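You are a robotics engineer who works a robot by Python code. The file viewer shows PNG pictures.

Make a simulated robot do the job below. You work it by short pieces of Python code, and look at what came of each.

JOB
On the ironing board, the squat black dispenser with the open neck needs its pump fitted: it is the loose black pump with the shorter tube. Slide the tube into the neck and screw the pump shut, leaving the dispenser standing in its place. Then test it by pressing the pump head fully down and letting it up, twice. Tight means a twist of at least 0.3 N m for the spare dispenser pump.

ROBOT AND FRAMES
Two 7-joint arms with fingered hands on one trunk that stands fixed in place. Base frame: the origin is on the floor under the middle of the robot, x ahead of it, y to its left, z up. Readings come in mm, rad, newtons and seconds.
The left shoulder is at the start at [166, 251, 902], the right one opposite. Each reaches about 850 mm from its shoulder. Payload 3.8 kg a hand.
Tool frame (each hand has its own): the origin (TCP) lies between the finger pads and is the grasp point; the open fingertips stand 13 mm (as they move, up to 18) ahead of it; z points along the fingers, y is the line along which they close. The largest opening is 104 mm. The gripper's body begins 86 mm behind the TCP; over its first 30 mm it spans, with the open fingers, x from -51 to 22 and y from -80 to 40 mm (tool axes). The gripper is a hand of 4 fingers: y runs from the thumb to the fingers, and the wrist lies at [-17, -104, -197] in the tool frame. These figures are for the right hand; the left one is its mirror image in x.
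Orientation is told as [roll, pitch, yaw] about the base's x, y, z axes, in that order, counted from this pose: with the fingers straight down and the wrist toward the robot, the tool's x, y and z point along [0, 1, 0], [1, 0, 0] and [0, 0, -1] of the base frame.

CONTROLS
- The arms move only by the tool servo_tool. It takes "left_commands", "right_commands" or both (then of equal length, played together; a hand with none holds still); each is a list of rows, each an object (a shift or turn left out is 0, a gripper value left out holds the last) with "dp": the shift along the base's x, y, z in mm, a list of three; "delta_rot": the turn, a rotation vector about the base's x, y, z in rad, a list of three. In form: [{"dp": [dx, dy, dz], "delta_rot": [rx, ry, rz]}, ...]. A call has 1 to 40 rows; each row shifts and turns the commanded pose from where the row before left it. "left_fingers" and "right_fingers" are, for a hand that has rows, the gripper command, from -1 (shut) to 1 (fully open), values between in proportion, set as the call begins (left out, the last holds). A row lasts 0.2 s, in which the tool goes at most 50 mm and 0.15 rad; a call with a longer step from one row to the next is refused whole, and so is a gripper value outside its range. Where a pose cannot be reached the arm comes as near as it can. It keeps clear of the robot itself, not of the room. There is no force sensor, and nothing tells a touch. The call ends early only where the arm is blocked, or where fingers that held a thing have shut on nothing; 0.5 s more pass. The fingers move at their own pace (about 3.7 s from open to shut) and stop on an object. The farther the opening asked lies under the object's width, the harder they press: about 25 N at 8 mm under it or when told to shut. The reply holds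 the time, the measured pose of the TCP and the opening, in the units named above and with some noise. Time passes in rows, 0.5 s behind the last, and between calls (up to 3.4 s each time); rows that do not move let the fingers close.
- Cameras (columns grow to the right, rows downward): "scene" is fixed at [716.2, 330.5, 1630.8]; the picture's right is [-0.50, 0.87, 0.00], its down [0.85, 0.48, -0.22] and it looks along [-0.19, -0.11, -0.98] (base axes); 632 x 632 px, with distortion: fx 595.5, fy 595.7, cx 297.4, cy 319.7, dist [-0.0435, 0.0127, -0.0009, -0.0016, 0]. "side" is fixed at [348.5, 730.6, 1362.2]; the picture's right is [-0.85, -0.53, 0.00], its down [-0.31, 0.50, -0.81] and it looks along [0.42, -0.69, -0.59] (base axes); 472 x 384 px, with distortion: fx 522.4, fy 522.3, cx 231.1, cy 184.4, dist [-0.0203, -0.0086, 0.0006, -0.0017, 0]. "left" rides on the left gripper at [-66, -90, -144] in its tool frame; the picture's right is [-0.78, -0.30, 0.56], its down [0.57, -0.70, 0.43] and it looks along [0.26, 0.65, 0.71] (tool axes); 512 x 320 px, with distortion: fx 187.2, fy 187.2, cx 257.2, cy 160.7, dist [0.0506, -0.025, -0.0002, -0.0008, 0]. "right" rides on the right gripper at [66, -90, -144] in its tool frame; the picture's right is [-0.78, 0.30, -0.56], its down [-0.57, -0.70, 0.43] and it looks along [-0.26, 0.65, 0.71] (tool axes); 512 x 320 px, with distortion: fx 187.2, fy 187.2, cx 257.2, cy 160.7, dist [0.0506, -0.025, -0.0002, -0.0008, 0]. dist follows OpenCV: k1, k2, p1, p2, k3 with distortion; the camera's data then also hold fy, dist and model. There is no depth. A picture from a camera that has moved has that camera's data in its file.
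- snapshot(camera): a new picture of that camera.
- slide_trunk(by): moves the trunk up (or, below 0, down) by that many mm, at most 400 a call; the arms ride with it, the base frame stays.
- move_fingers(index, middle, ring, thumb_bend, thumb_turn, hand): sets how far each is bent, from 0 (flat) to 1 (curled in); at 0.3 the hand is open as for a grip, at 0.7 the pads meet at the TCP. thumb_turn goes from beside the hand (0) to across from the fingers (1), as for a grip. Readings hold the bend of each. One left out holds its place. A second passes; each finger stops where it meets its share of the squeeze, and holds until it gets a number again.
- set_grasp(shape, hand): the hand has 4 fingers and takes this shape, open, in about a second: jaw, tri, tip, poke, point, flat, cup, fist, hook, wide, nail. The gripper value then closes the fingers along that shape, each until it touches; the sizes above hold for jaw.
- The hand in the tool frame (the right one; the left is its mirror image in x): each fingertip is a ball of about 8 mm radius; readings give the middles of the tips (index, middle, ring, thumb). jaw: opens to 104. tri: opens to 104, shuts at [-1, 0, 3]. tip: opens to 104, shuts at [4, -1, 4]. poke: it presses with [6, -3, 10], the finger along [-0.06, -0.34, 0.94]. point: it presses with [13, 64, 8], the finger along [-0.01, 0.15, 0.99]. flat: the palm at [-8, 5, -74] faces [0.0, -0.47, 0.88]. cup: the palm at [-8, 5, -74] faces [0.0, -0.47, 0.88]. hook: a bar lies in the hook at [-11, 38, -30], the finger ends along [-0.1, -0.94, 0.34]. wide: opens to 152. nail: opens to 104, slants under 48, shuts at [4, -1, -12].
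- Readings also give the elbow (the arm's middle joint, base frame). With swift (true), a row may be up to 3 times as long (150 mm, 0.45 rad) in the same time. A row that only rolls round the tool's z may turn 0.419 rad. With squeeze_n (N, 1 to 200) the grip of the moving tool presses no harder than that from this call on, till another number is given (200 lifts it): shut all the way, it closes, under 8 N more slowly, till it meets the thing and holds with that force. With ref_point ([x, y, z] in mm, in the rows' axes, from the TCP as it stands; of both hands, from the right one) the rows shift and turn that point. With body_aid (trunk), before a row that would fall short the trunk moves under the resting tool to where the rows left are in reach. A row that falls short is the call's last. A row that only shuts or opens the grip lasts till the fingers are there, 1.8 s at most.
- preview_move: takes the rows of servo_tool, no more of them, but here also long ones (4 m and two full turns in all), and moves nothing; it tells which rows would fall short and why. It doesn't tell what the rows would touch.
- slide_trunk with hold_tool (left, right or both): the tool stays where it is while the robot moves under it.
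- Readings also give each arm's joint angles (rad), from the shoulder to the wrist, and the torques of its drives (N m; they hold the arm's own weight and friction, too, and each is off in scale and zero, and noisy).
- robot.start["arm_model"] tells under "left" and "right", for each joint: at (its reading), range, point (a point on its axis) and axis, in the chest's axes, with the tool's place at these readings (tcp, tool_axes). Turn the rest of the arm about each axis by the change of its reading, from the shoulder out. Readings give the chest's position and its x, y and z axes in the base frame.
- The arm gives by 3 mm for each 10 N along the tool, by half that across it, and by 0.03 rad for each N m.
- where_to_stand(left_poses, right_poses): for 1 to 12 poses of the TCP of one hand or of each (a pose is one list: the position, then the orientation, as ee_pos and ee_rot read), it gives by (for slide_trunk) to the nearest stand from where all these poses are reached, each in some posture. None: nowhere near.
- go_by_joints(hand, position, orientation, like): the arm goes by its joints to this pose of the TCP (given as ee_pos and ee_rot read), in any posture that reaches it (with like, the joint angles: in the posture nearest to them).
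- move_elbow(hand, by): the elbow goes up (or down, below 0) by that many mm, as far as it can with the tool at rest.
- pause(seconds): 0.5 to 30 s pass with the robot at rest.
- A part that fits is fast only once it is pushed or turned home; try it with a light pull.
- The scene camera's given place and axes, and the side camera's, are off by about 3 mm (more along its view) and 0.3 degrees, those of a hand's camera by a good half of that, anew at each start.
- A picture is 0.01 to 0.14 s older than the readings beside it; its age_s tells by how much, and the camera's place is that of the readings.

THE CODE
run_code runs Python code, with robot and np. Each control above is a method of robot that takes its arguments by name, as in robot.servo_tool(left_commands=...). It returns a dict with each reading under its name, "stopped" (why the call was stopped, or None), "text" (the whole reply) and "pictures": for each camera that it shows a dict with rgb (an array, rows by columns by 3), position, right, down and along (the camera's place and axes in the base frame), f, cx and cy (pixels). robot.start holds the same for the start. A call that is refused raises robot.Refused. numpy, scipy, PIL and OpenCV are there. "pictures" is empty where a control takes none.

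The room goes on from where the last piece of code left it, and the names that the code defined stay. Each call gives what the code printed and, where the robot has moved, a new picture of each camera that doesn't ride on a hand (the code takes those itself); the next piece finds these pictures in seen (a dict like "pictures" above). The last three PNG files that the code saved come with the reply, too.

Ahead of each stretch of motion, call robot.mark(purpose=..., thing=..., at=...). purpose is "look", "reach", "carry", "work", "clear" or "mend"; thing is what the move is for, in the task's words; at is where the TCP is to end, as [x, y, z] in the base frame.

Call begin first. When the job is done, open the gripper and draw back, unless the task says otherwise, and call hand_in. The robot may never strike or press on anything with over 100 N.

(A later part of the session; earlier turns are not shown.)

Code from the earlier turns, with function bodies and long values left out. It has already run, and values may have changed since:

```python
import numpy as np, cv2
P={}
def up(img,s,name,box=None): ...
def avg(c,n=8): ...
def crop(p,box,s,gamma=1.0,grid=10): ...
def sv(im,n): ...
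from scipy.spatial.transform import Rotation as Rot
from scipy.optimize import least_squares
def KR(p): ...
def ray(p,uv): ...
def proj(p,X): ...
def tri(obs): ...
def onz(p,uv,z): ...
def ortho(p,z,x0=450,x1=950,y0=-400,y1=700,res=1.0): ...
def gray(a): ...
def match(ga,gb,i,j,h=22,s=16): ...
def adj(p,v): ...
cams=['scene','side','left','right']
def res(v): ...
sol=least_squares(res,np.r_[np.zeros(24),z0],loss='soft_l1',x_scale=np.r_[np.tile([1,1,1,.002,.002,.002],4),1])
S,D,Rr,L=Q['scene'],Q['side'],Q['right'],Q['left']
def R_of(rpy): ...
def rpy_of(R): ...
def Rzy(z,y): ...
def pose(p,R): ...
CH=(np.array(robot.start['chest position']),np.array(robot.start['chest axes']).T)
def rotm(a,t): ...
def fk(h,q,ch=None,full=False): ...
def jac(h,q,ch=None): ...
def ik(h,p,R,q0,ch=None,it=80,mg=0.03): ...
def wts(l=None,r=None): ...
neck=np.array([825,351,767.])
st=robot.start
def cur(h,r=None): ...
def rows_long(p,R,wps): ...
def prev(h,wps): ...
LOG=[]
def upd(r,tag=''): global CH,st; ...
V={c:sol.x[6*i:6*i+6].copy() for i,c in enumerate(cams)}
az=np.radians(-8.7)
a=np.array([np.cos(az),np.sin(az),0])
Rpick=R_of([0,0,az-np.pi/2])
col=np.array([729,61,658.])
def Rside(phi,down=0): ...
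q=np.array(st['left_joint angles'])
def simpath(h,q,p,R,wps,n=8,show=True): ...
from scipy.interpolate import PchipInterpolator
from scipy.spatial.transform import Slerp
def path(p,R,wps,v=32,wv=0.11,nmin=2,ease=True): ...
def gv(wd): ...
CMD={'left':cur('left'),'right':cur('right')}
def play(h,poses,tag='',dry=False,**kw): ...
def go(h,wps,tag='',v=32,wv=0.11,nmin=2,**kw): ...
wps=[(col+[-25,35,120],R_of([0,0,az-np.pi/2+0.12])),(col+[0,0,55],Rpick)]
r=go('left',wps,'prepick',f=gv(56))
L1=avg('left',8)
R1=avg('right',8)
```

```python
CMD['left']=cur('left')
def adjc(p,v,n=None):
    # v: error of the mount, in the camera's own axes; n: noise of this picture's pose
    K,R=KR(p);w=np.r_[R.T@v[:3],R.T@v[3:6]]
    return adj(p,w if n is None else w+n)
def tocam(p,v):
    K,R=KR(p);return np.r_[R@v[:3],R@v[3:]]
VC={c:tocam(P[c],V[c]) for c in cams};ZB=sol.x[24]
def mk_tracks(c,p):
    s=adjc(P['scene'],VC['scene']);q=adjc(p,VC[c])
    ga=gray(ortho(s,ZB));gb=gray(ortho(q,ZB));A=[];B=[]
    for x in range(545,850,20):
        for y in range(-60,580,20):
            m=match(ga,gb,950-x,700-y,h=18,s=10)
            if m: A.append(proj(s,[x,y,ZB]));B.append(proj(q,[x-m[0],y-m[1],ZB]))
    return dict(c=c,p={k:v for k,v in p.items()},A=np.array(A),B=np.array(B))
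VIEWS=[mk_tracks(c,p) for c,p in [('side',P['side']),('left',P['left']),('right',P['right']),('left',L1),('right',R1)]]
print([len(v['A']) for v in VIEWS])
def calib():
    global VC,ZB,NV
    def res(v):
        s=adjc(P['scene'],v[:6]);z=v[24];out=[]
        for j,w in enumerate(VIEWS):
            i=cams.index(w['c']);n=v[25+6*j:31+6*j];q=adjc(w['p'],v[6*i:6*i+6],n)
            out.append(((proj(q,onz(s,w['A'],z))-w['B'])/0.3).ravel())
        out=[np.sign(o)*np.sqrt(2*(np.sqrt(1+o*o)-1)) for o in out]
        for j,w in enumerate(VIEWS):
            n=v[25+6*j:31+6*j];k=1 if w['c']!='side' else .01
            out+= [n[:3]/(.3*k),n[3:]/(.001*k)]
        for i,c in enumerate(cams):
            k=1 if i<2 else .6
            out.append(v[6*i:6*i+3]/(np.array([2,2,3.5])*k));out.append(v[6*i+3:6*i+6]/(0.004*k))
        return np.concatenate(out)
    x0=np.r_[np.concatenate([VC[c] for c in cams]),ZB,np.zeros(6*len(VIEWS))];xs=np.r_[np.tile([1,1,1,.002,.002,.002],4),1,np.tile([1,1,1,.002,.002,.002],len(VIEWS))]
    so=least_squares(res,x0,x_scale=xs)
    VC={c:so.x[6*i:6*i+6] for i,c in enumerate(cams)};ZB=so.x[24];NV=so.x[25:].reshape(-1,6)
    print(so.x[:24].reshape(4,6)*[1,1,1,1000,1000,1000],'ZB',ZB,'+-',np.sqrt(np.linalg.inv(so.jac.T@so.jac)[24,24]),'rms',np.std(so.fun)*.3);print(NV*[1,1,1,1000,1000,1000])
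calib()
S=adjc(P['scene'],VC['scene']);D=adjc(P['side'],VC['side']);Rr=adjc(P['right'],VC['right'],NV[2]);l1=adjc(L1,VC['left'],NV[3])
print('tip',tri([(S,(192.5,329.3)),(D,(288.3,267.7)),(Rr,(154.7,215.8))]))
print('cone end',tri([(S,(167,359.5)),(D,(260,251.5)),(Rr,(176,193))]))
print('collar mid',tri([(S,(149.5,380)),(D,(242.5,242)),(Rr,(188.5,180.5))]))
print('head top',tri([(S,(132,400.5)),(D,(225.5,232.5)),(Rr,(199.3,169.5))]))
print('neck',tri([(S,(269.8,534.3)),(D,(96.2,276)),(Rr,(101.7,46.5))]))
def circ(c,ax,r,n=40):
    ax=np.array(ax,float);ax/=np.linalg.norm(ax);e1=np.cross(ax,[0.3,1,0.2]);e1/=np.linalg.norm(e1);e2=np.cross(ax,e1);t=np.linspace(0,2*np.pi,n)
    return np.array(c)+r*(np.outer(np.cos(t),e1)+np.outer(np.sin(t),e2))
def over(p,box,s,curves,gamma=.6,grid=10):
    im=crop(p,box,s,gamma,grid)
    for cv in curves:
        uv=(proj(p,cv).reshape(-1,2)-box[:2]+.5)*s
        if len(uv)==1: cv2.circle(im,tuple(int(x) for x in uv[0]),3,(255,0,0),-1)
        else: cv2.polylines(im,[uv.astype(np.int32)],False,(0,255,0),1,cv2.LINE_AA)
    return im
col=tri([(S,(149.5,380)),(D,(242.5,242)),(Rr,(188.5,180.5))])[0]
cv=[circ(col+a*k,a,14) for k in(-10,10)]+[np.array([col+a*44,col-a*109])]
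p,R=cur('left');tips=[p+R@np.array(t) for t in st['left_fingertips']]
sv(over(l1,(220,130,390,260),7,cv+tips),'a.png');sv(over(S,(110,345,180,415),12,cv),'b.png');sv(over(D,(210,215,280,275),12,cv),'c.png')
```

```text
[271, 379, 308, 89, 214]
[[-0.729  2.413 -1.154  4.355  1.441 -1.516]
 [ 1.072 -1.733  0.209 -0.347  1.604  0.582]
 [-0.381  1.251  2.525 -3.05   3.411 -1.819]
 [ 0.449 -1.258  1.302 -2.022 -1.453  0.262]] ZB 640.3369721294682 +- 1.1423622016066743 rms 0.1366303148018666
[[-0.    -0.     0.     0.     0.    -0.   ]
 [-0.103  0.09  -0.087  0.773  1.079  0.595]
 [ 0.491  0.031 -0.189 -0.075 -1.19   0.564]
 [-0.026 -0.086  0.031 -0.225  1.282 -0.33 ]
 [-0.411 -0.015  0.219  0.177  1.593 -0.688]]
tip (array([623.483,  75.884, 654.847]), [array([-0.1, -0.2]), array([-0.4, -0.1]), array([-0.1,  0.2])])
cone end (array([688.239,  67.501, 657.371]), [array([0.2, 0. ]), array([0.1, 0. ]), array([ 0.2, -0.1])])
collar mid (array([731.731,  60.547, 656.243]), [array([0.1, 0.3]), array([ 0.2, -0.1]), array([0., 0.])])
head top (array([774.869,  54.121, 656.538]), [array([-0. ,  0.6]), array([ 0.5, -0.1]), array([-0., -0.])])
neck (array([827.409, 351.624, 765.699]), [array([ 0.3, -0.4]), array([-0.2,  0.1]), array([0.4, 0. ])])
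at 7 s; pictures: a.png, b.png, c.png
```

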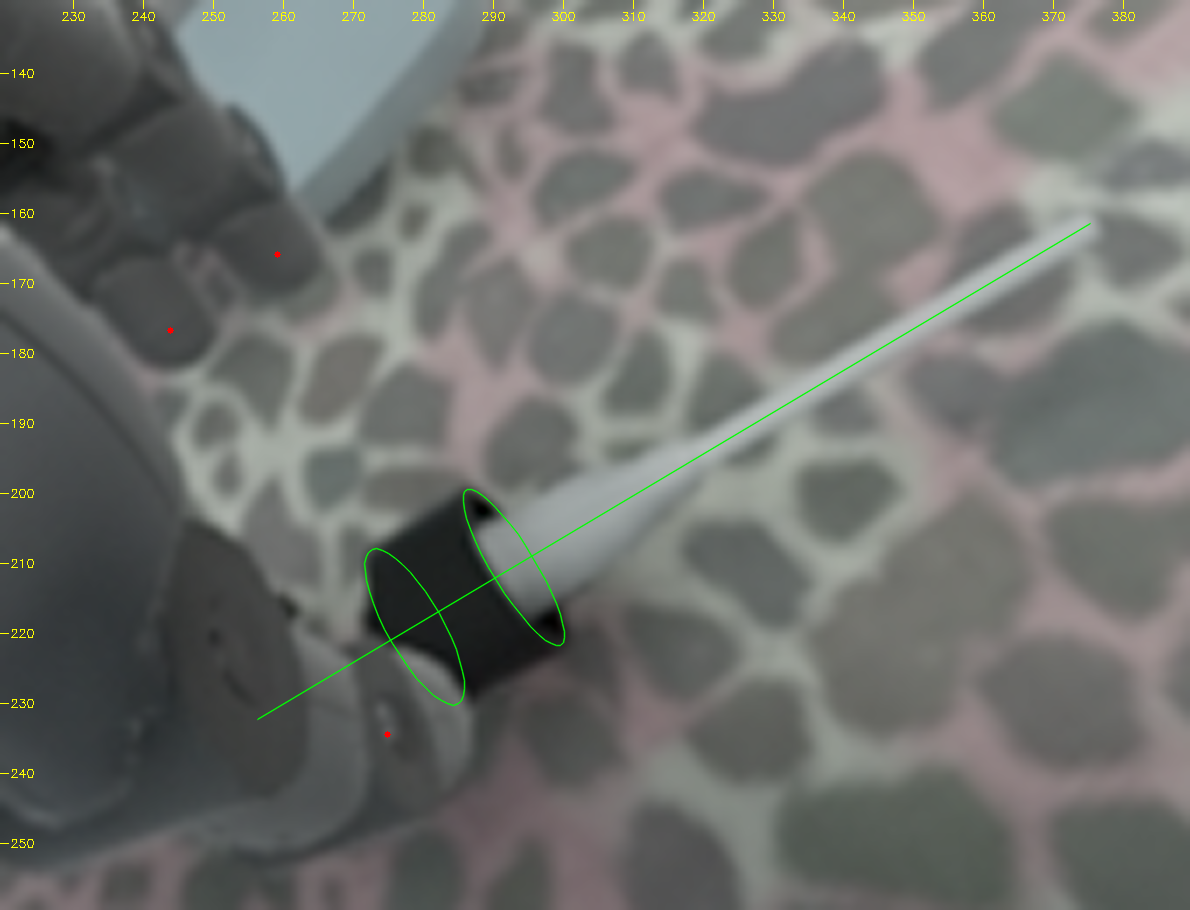

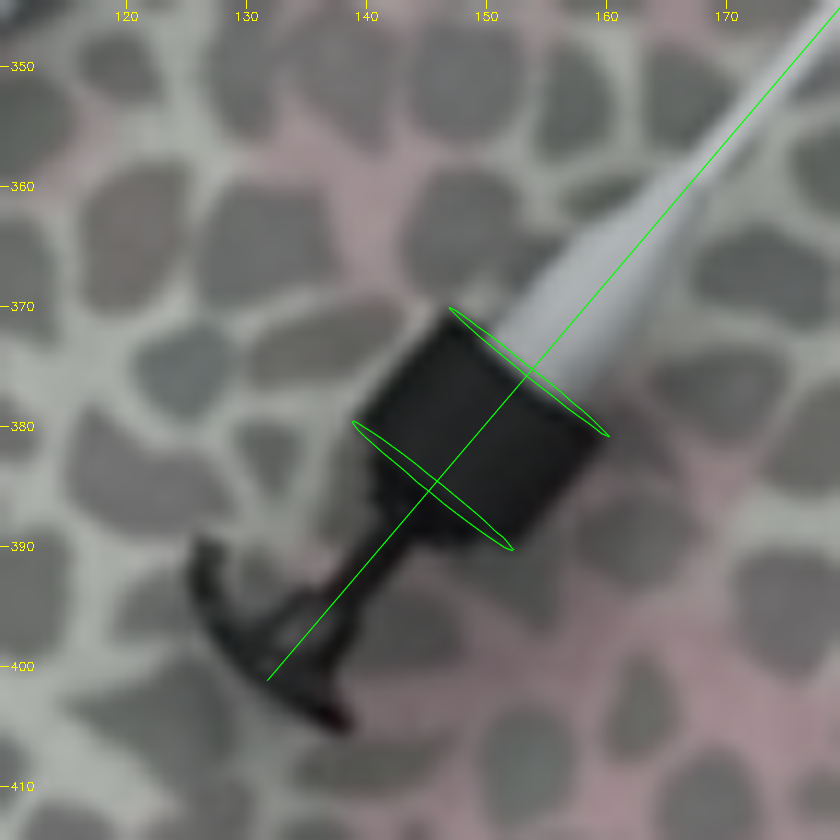

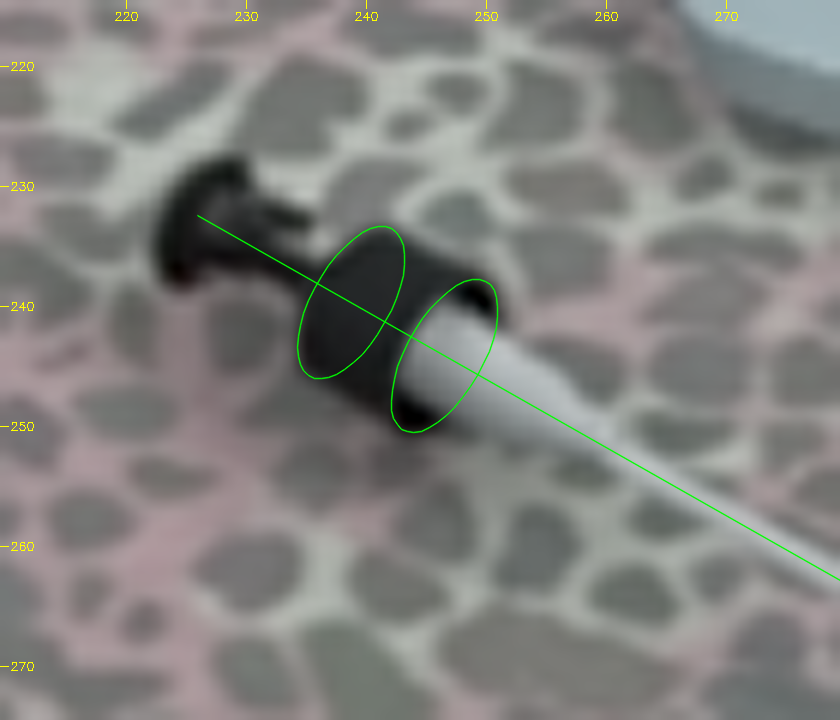

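```python
g=np.array([731.7,60.4,657.5])
robot.mark(purpose='reach',thing='loose black pump with the shorter tube',at=g.tolist())
r=go('left',[(g+[0,0,25],Rpick),(g,Rpick)],'down',v=14,f=gv(44))
p,R=cur('left');e=g-p
if np.linalg.norm(e)<2.0:
    r=play('left',[CMD['left']]*3,'close',f=-1,squeeze_n=12)
print(r['text'])
L2=avg('left',8);R2=avg('right',8);l2=adjc(L2,VC['left'])
p,R=cur('left');tips=[p+R@np.array(t) for t in st['left_fingertips']]
sv(over(l2,(220,90,410,250),6,cv+tips),'a.png');sv(over(adjc(R2,VC['right']),(150,120,260,220),9,cv+tips),'b.png')
```

```text
down t 9.0 pos [730.7  60.7 655.2] err [-1.   0.3 -2.3] rot err [-0.006 -0.003  0.003] w 43.1
clock: 9.0
left_ee_pos: [730.7, 60.7, 655.2]
left_ee_rot: [0.004, -0.005, -1.72]
left_width: 43.1
left_shape: tri
left_bend: [0.53, 0.53, 0.95, 0.54, 1.0]
left_fingertips: [[-9.0, 29.6, 3.7], [11.0, 29.7, 4.4], [31.0, -8.2, -53.3], [-0.4, -30.0, 3.0]]
left_joint angles: [1.957, 0.326, -1.281, 1.045, 1.902, -1.389, -1.044]
left_joint torques: [19.08, 0.78, 6.86, 0.62, 0.6, 0.25, -0.06]
left_elbow: [505.6, 326.9, 814.8]
right_ee_pos: [596.9, 15.3, 914.8]
right_ee_rot: [-0.003, 0.003, 0.0]
right_width: 103.7
right_shape: jaw
right_bend: [0.3, 0.3, 0.3, 0.3, 0.98]
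right_fingertips: [[12.6, 58.8, 3.3], [-11.7, 60.4, 3.6], [-35.0, 60.1, -0.1], [0.3, -60.4, 0.5]]
right_joint angles: [2.429, 0.117, -1.086, 1.623, 1.281, -2.021, 1.367]
right_joint torques: [13.31, 2.06, 5.96, -1.76, -0.75, 0.0, -0.04]
right_elbow: [494.0, -263.4, 970.8]
left joints allow a turn about the tool's z of: [0.524, -3.491]
trunk travel left (down, up): [0.0, 756.0]
chest position: [184.0, -0.3, 848.0]
chest axes: [[0.8773, -0.0002, -0.48], [0.0, 1.0, -0.0005], [0.48, 0.0004, 0.8773]]
at 9 s; pictures: scene, side, a.png, b.png
```

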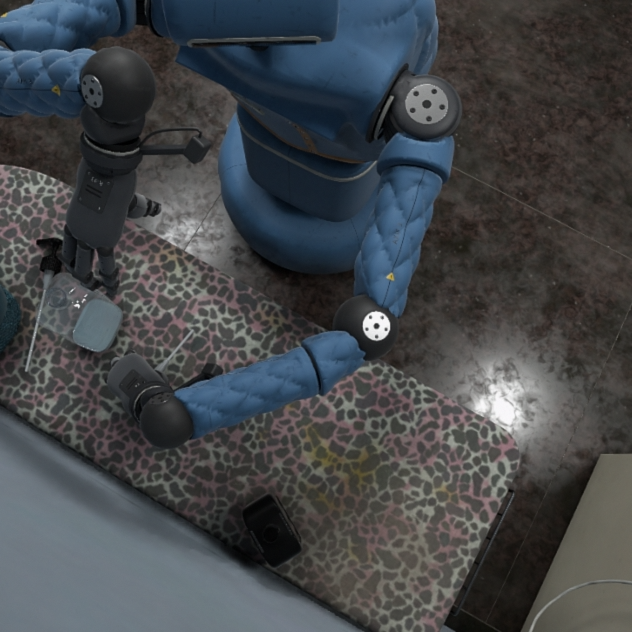

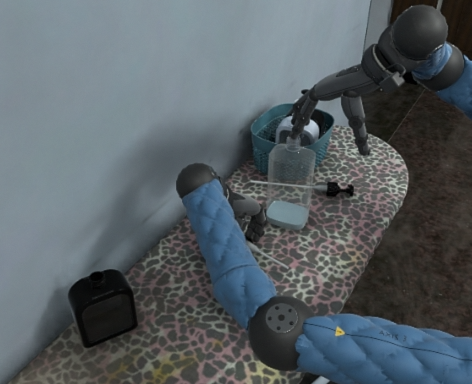

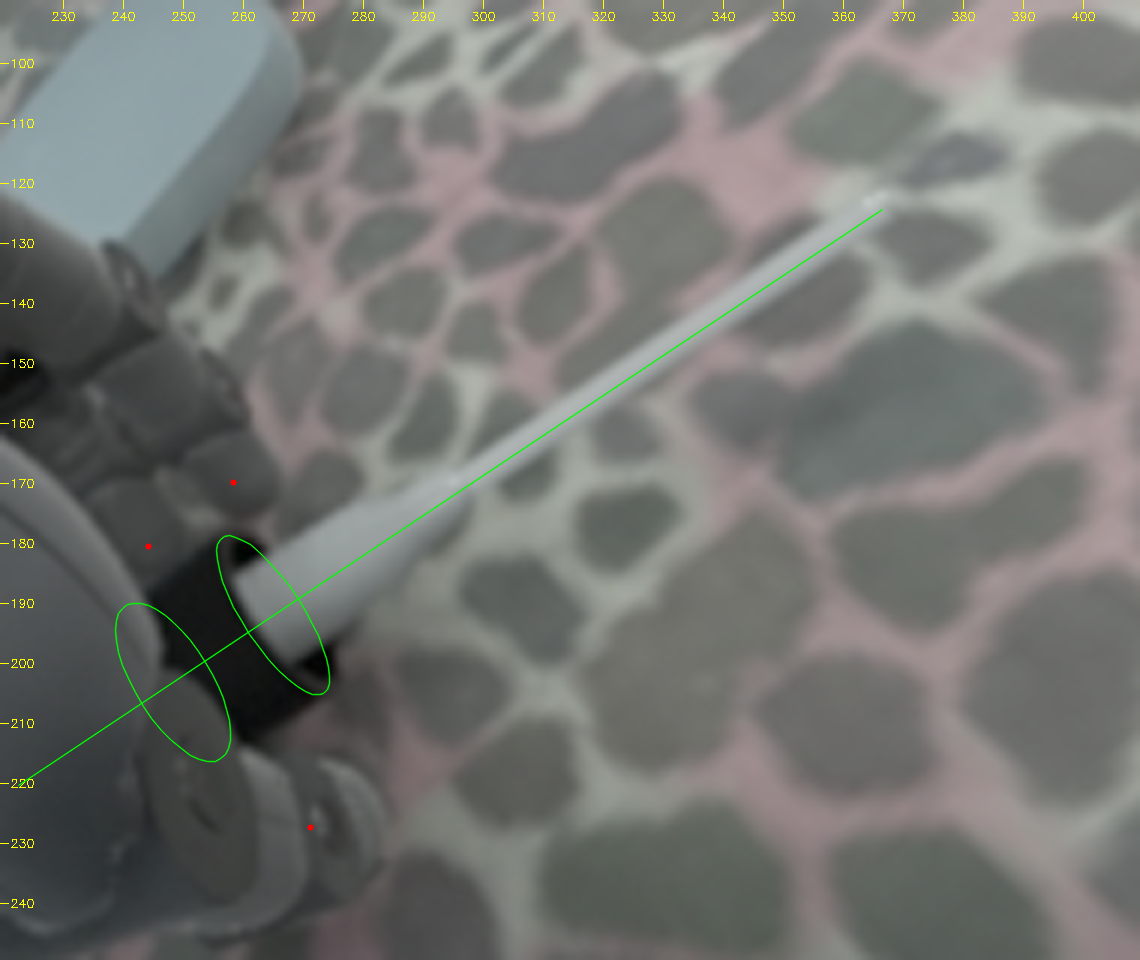

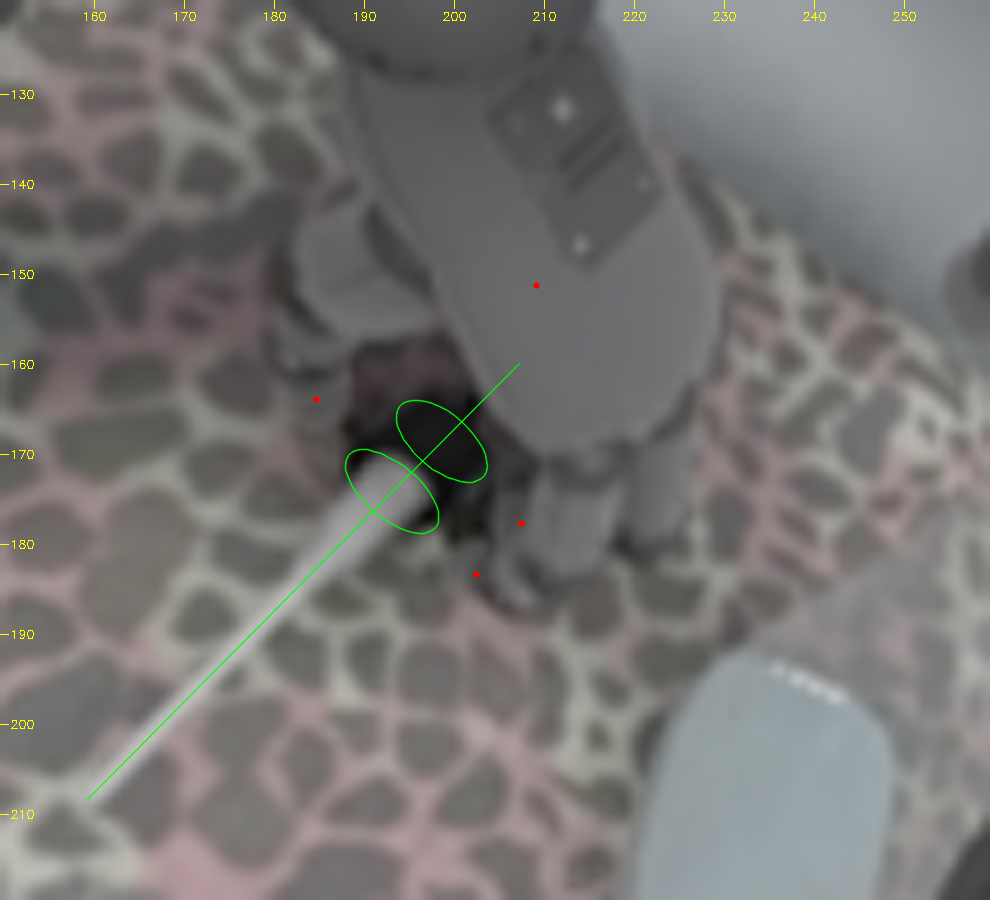

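```python
CMD['left']=(cur('left')[0],CMD['left'][1])
g=np.array([730.8,60.5,657.0])
r=play('left',[(g,Rpick)]*4,'close',f=-1,squeeze_n=12)
print(r['text'])
L2=avg('left',8);R2=avg('right',8);l2=adjc(L2,VC['left'])
p,R=cur('left');tips=[p+R@np.array(t) for t in st['left_fingertips']]
sv(over(l2,(220,90,410,250),6,cv+tips),'a.png');sv(over(adjc(R2,VC['right']),(150,120,260,220),9,cv+tips),'b.png')
```

```text
close t 10.3 pos [730.8  61.  657. ] err [0.  0.5 0. ] rot err [-0.006 -0.003  0.003] w 27.4
clock: 10.3
left_ee_pos: [730.8, 61.0, 657.0]
left_ee_rot: [0.004, -0.005, -1.72]
left_width: 27.4
left_shape: tri
left_bend: [0.59, 0.59, 0.97, 0.6, 1.0]
left_fingertips: [[-9.0, 21.5, 4.2], [11.1, 22.1, 3.9], [29.5, -7.0, -56.3], [-1.2, -20.1, 2.2]]
left_joint angles: [1.958, 0.323, -1.279, 1.04, 1.902, -1.391, -1.044]
left_joint torques: [19.33, 0.56, 6.68, 0.56, 0.63, 0.22, -0.03]
left_elbow: [508.8, 324.9, 816.1]
right_ee_pos: [596.9, 15.3, 914.7]
right_ee_rot: [-0.003, 0.003, 0.0]
right_width: 103.7
right_shape: jaw
right_bend: [0.3, 0.3, 0.3, 0.3, 0.98]
right_fingertips: [[12.6, 58.8, 3.3], [-11.7, 60.4, 3.6], [-35.0, 60.1, -0.1], [0.3, -60.4, 0.5]]
right_joint angles: [2.429, 0.117, -1.086, 1.623, 1.281, -2.021, 1.367]
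right_joint torques: [13.08, 1.56, 6.45, -1.68, -0.7, 0.02, 0.06]
right_elbow: [494.0, -263.4, 970.8]
left joints allow a turn about the tool's z of: [0.524, -3.491]
trunk travel left (down, up): [0.0, 756.0]
chest position: [184.0, -0.4, 848.0]
chest axes: [[0.8772, -0.0002, -0.4801], [0.0, 1.0, -0.0004], [0.4801, 0.0004, 0.8772]]
at 10 s; pictures: scene, side, a.png, b.png
```

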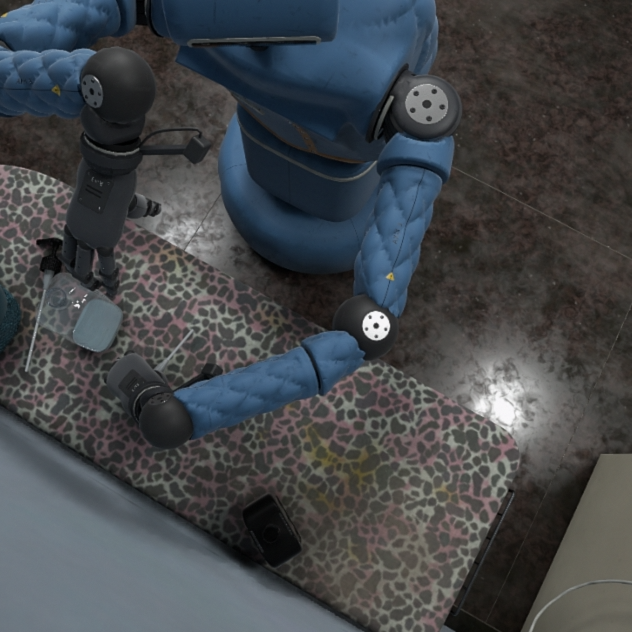

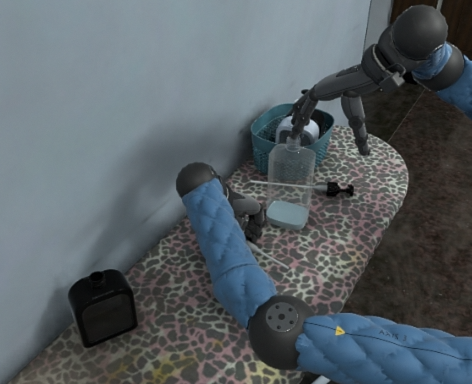

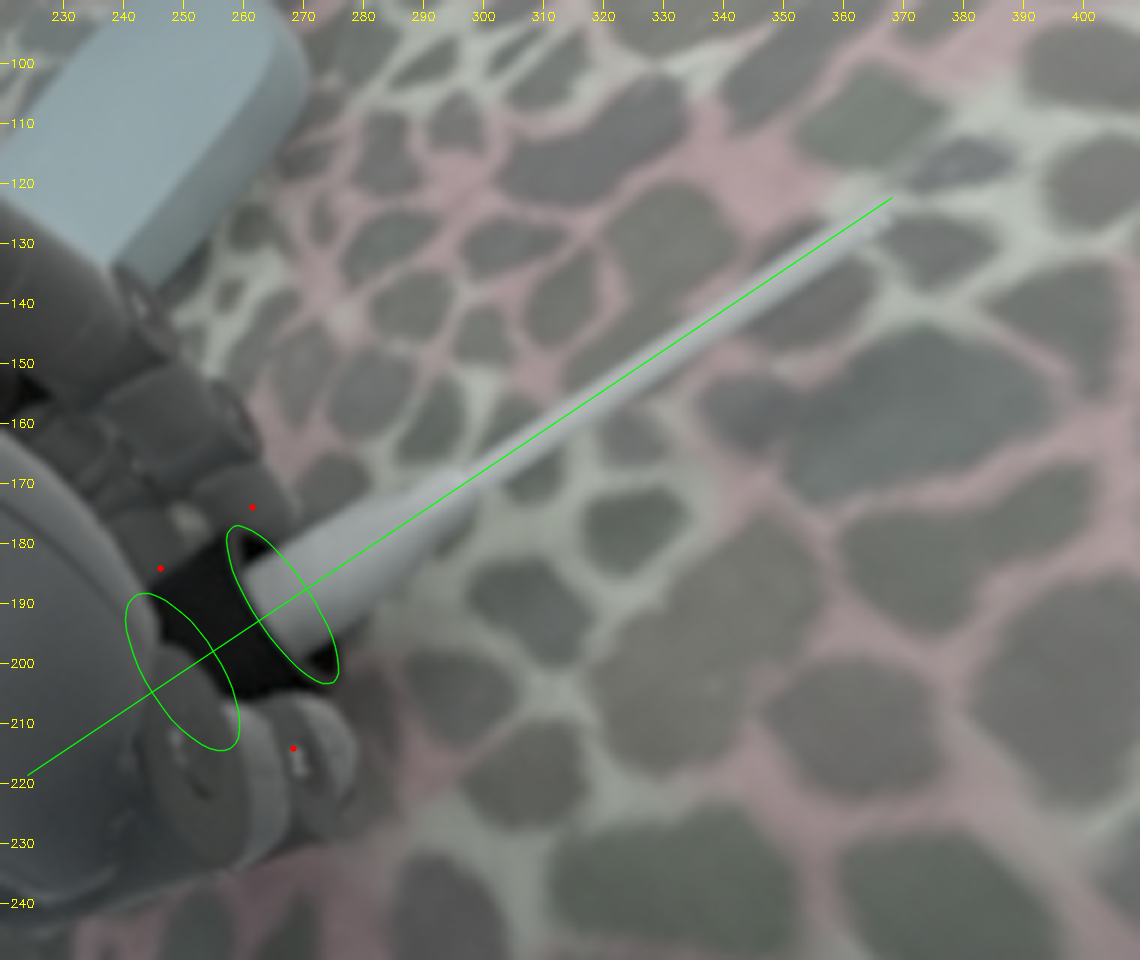

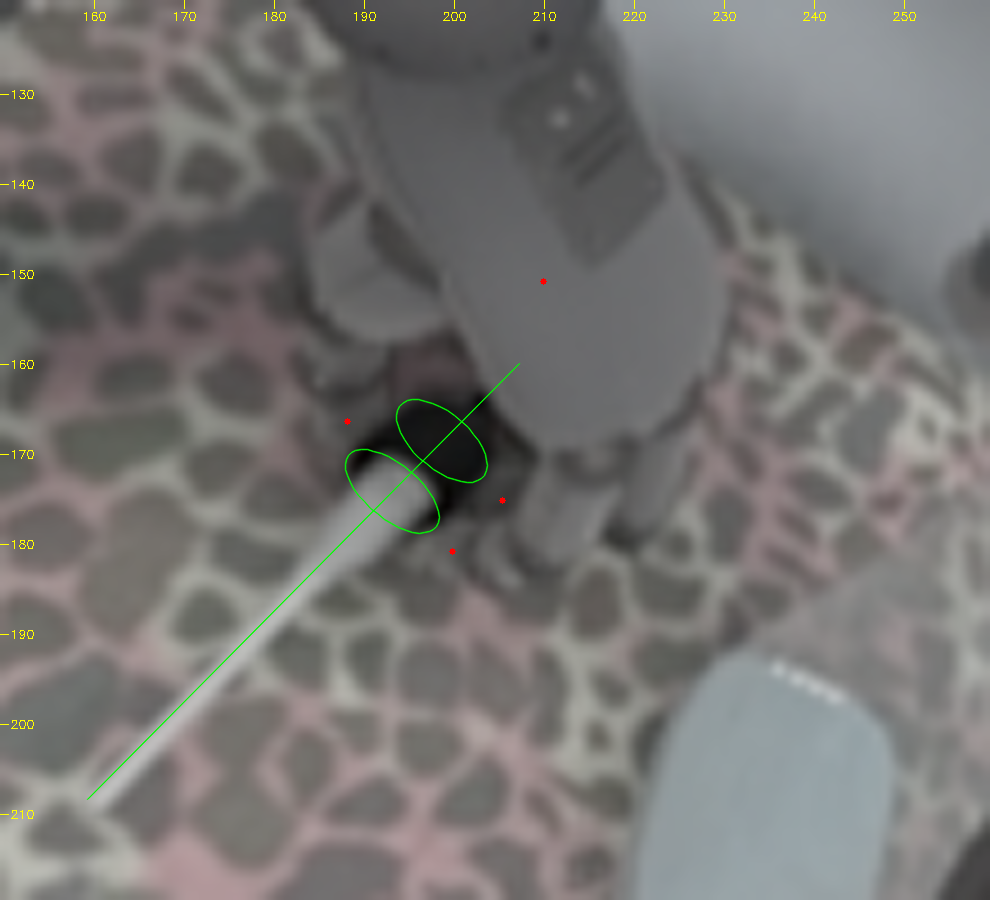

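```python
neck=np.array([827.4,351.6,765.7])
wps=[(np.array([731,64,710.]),Rpick),(np.array([745,160,825.]),Rside(8,55)),(np.array([800,300,898.]),Rside(40,10)),(neck+[0,0,126],Rside(50))]
t=go('left',wps,dry=True);print(t)
if t.startswith('every'):
    robot.mark(purpose='carry',thing='loose black pump with the shorter tube',at=[827,352,772])
    r=go('left',wps,'carry',v=30,wv=0.11)
    print(r['left_fingertips'],r['left_joint angles'],r['left_joint torques'])
def shots(n=6):
    return {c:adjc(avg(c,n),VC[c]) for c in cams}
def around(p,X,hw,hh,s,curves=[],gamma=.55,grid=10):
    u,v=proj(p,X);H,W=p['rgb'].shape[:2];x0=int(np.clip(u-hw,0,W-2*hw));y0=int(np.clip(v-hh,0,H-2*hh))
    return over(p,(x0,y0,x0+2*hw,y0+2*hh),s,curves,gamma,grid)
L3=avg('left',8);C=shots()
p,R=cur('left');c0=p+R@[1,0,1];ax=R[:,0]
cv=[circ(c0+ax*k,ax,14) for k in(-10,10)]+[np.array([c0+ax*44,c0-ax*109]),circ(neck,[0,0,1],10.5)]
sv(around(C['left'],neck+[0,0,60],100,110,5,cv),'a.png');sv(around(C['side'],neck+[0,0,70],70,70,7,cv),'b.png');sv(around(C['right'],neck+[0,0,70],60,50,8,cv),'c.png')
```

```text
every row is in reach
left fingertips at the last pose, as now bent (base frame): [[846.0, 340.0, 883.0], [846.0, 340.0, 903.0], [786.0, 313.0, 921.0], [813.0, 366.0, 891.0]]
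carry t 15.0 pos [827.4 352.4 889.9] err [ 0.   0.8 -1.8] rot err [ 0.001 -0.001 -0.001] w 26.3
[[-9.0, 21.5, 4.2], [10.9, 21.2, 4.5], [30.8, -5.0, -64.3], [-0.3, -19.2, 3.2]] [2.133, 0.908, -1.442, 1.831, 0.154, -1.164, -0.178] [15.27, -0.33, 8.3, -1.06, -1.03, -0.01, -0.07]
at 15 s; pictures: scene, side, a.png, b.png, c.png
```

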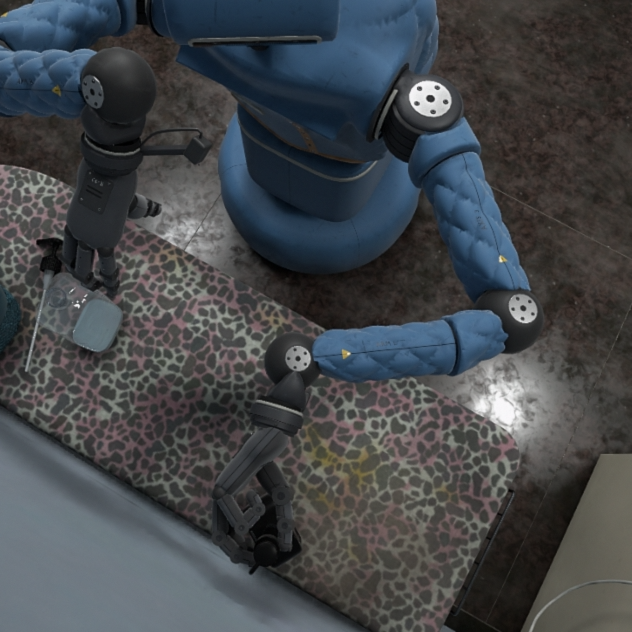

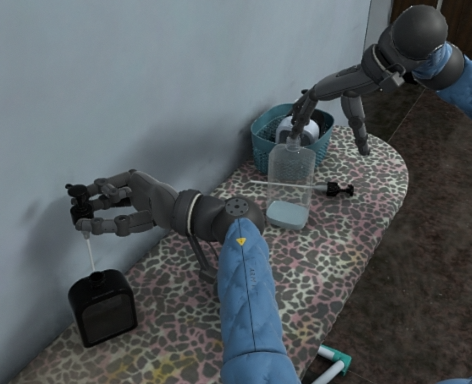

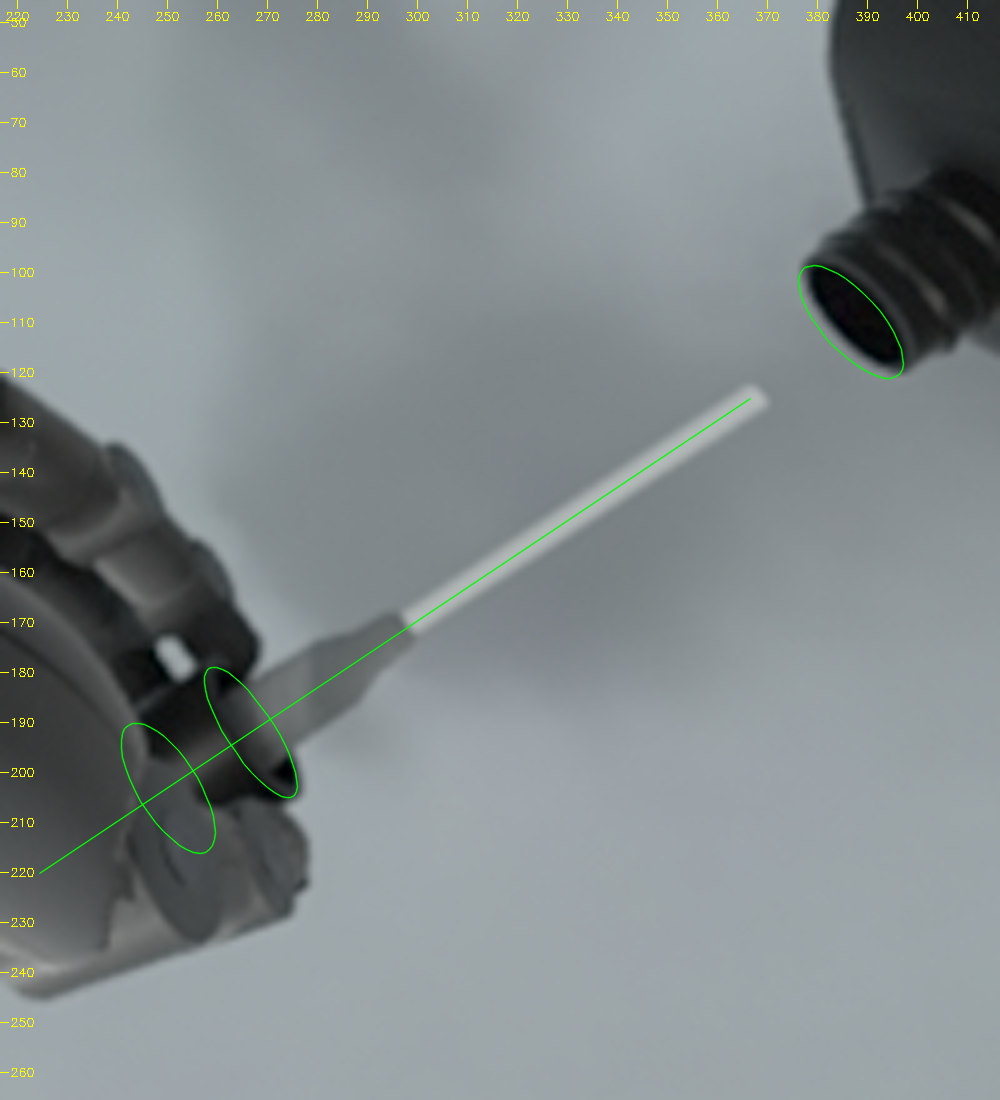

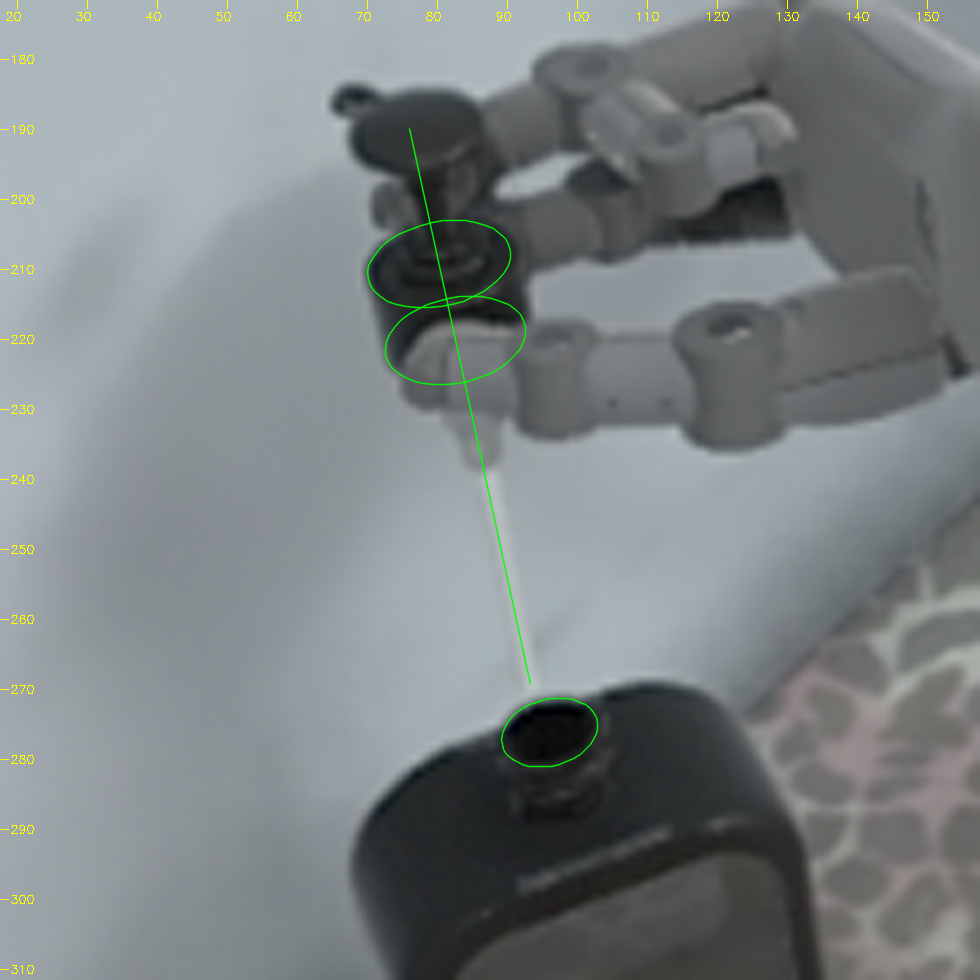

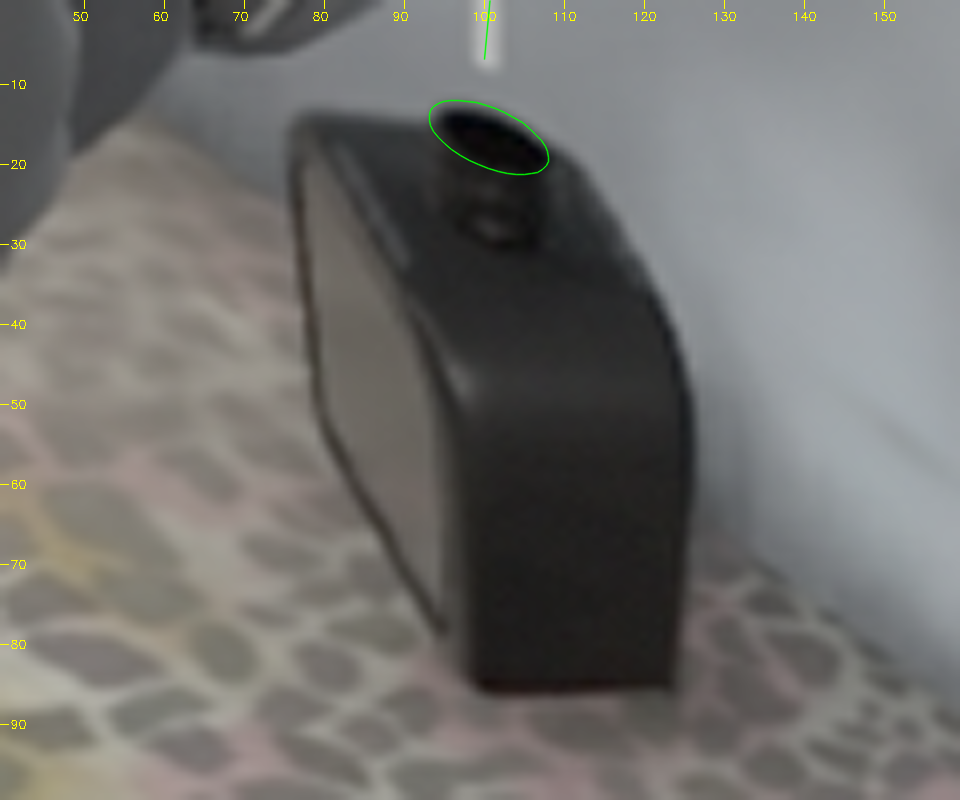

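```python
l,d,s_,rr=C['left'],C['side'],C['scene'],C['right']
print('tip',tri([(l,(368.5,124.3)),(d,(93.7,270.3)),(rr,(100.5,8))]))
print('cone',tri([(l,(298,170.5)),(d,(86.6,237.5))]))
print('collar bottom',tri([(l,(267,191.5)),(d,(83.2,220))]))
print('neck',tri([(l,(387,109.3)),(d,(96.2,276)),(rr,(101,17))]))
print('tcp',p)
# hand outline in the tool's y-z plane
def toolmap(cam,x,s=5):
    ys=np.arange(-90,90,1/s);zs=np.arange(-150,40,1/s);Z,Y=np.meshgrid(zs,ys,indexing='ij')
    pts=p+np.c_[np.full(Y.size,x),Y.ravel(),Z.ravel()]@R.T;uv=proj(cam,pts).astype(np.float32)
    im=cv2.remap(((cam['f32']/255)**.5*255).astype(np.uint8),uv[:,0].reshape(Y.shape),uv[:,1].reshape(Y.shape),cv2.INTER_CUBIC)
    for y in range(-80,90,20):
        cv2.putText(im,str(y),((y+90)*s-10,12),0,.45,(255,255,0),1)
        for z in range(-140,40,20): cv2.circle(im,((y+90)*s,(z+150)*s),2,(255,255,0),-1)
    for z in range(-140,40,20): cv2.putText(im,str(z),(2,(z+150)*s+4),0,.45,(255,255,0),1)
    return im
sv(toolmap(s_,10),'a.png')
sv(over(l,(360,40,460,140),10,[circ(neck+[0,0,-k],[0,0,1],10.3) for k in (0,10,17,20)],.4),'b.png')
sv(crop(l,(0,0,512,320),2.5,.6,50),'c.png')
```

```text
tip (array([828.174, 353.203, 780.207]), [array([ 0.1, -0.5]), array([-0.2, -0.3]), array([-0.4, -0. ])])
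cone (array([828.564, 352.777, 846.28 ]), [array([-0.5, -0.1]), array([-0.1,  0.3])])
collar bottom (array([827.478, 352.786, 880.662]), [array([-0.3, -0.1]), array([-0.1,  0.2])])
neck (array([827.525, 351.267, 765.258]), [array([-0.5, -0. ]), array([-0. ,  0.1]), array([-0.1,  0. ])])
tcp [827.4 352.4 889.9]
at 15 s; pictures: a.png, b.png, c.png
```

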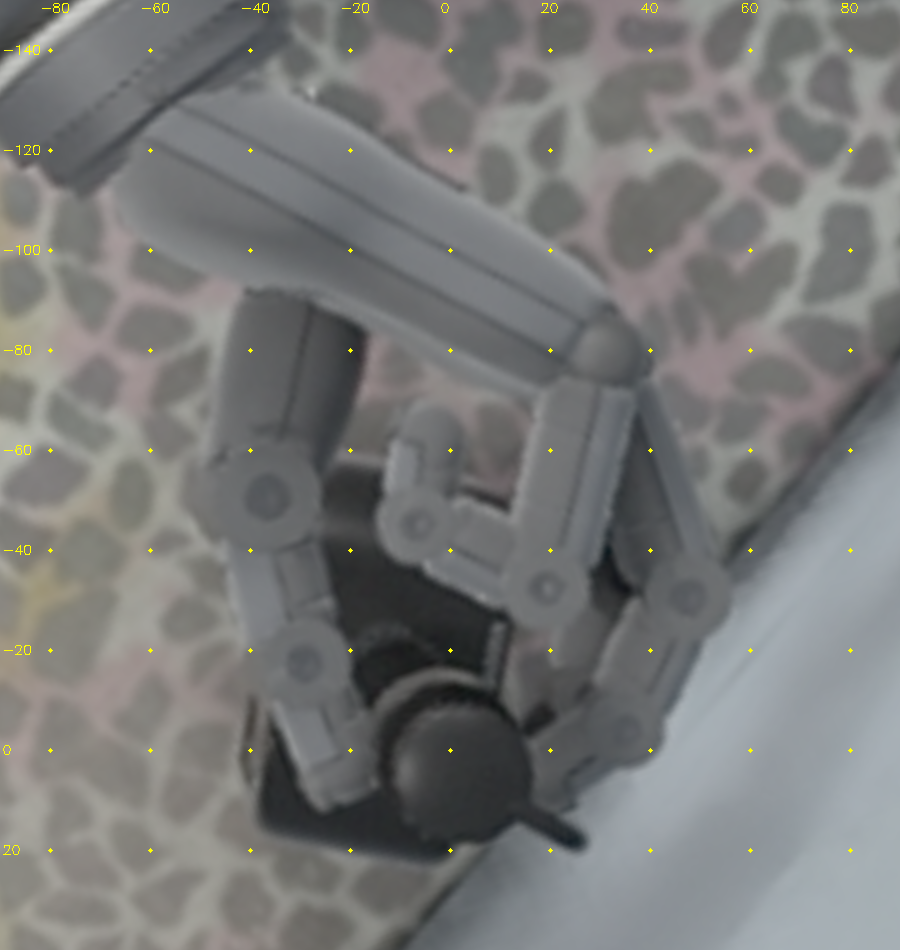

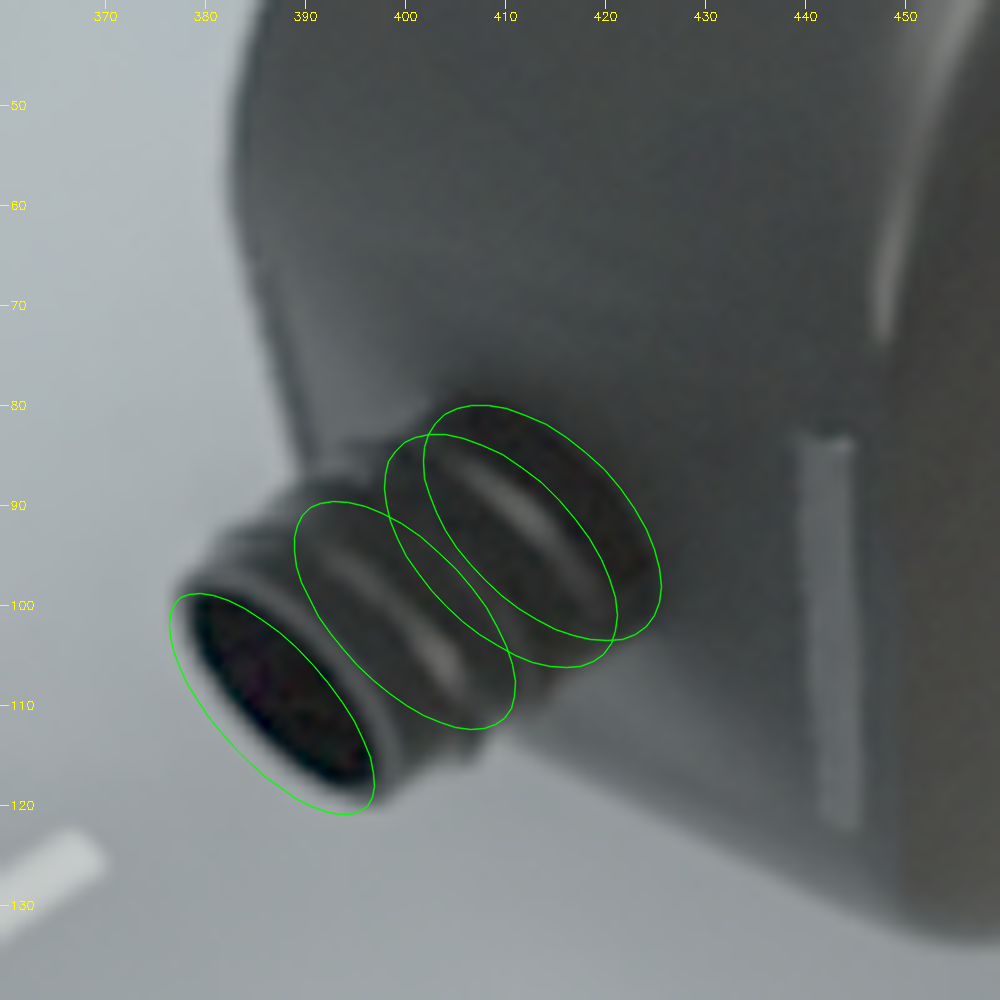

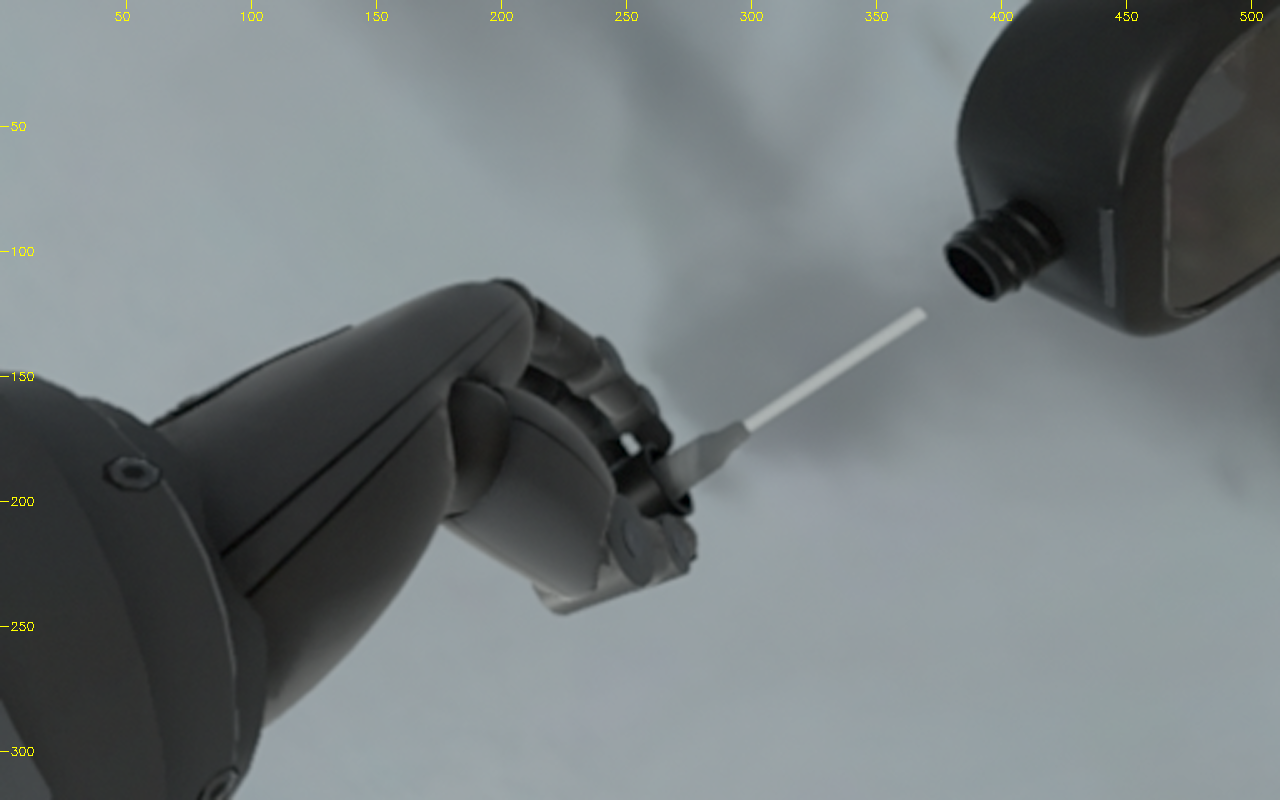

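```python
neck=np.array([827.5,351.3,765.2])
pc=CMD['left'][0].copy()
robot.mark(purpose='carry',thing='pump tube into the neck of the squat black dispenser',at=[827,351,768])
r=go('left',[(pc+[-.4,-1.5,-10],Rside(50)),(pc+[-.4,-1.5,-95],Rside(50))],'insert1',v=12)
print(r['left_joint angles'],r['left_joint torques'])
C=shots();p,R=cur('left');c0=p+R@[1,0,1];ax=R[:,0]
cv=[circ(c0+ax*k,ax,14) for k in(-10,10)]+[np.array([c0+ax*44,c0-ax*109]),circ(neck,[0,0,1],10.5)]
sv(around(C['left'],neck+[0,0,10],50,45,10,cv),'a.png');sv(around(C['side'],neck+[0,0,20],45,45,10,cv),'b.png');sv(around(C['right'],neck+[0,0,10],60,50,8,cv),'c.png')
```

```text
insert1 t 17.4 pos [826.4 350.7 799. ] err [-0.6  0.6  2.3] rot err [ 0.002  0.001 -0.002] w 25.6
[1.963, 0.918, -1.503, 1.857, -0.068, -1.162, -0.005] [15.22, 1.67, 8.26, -0.44, -1.04, -0.02, -0.02]
at 17 s; pictures: scene, side, a.png, b.png, c.png
```

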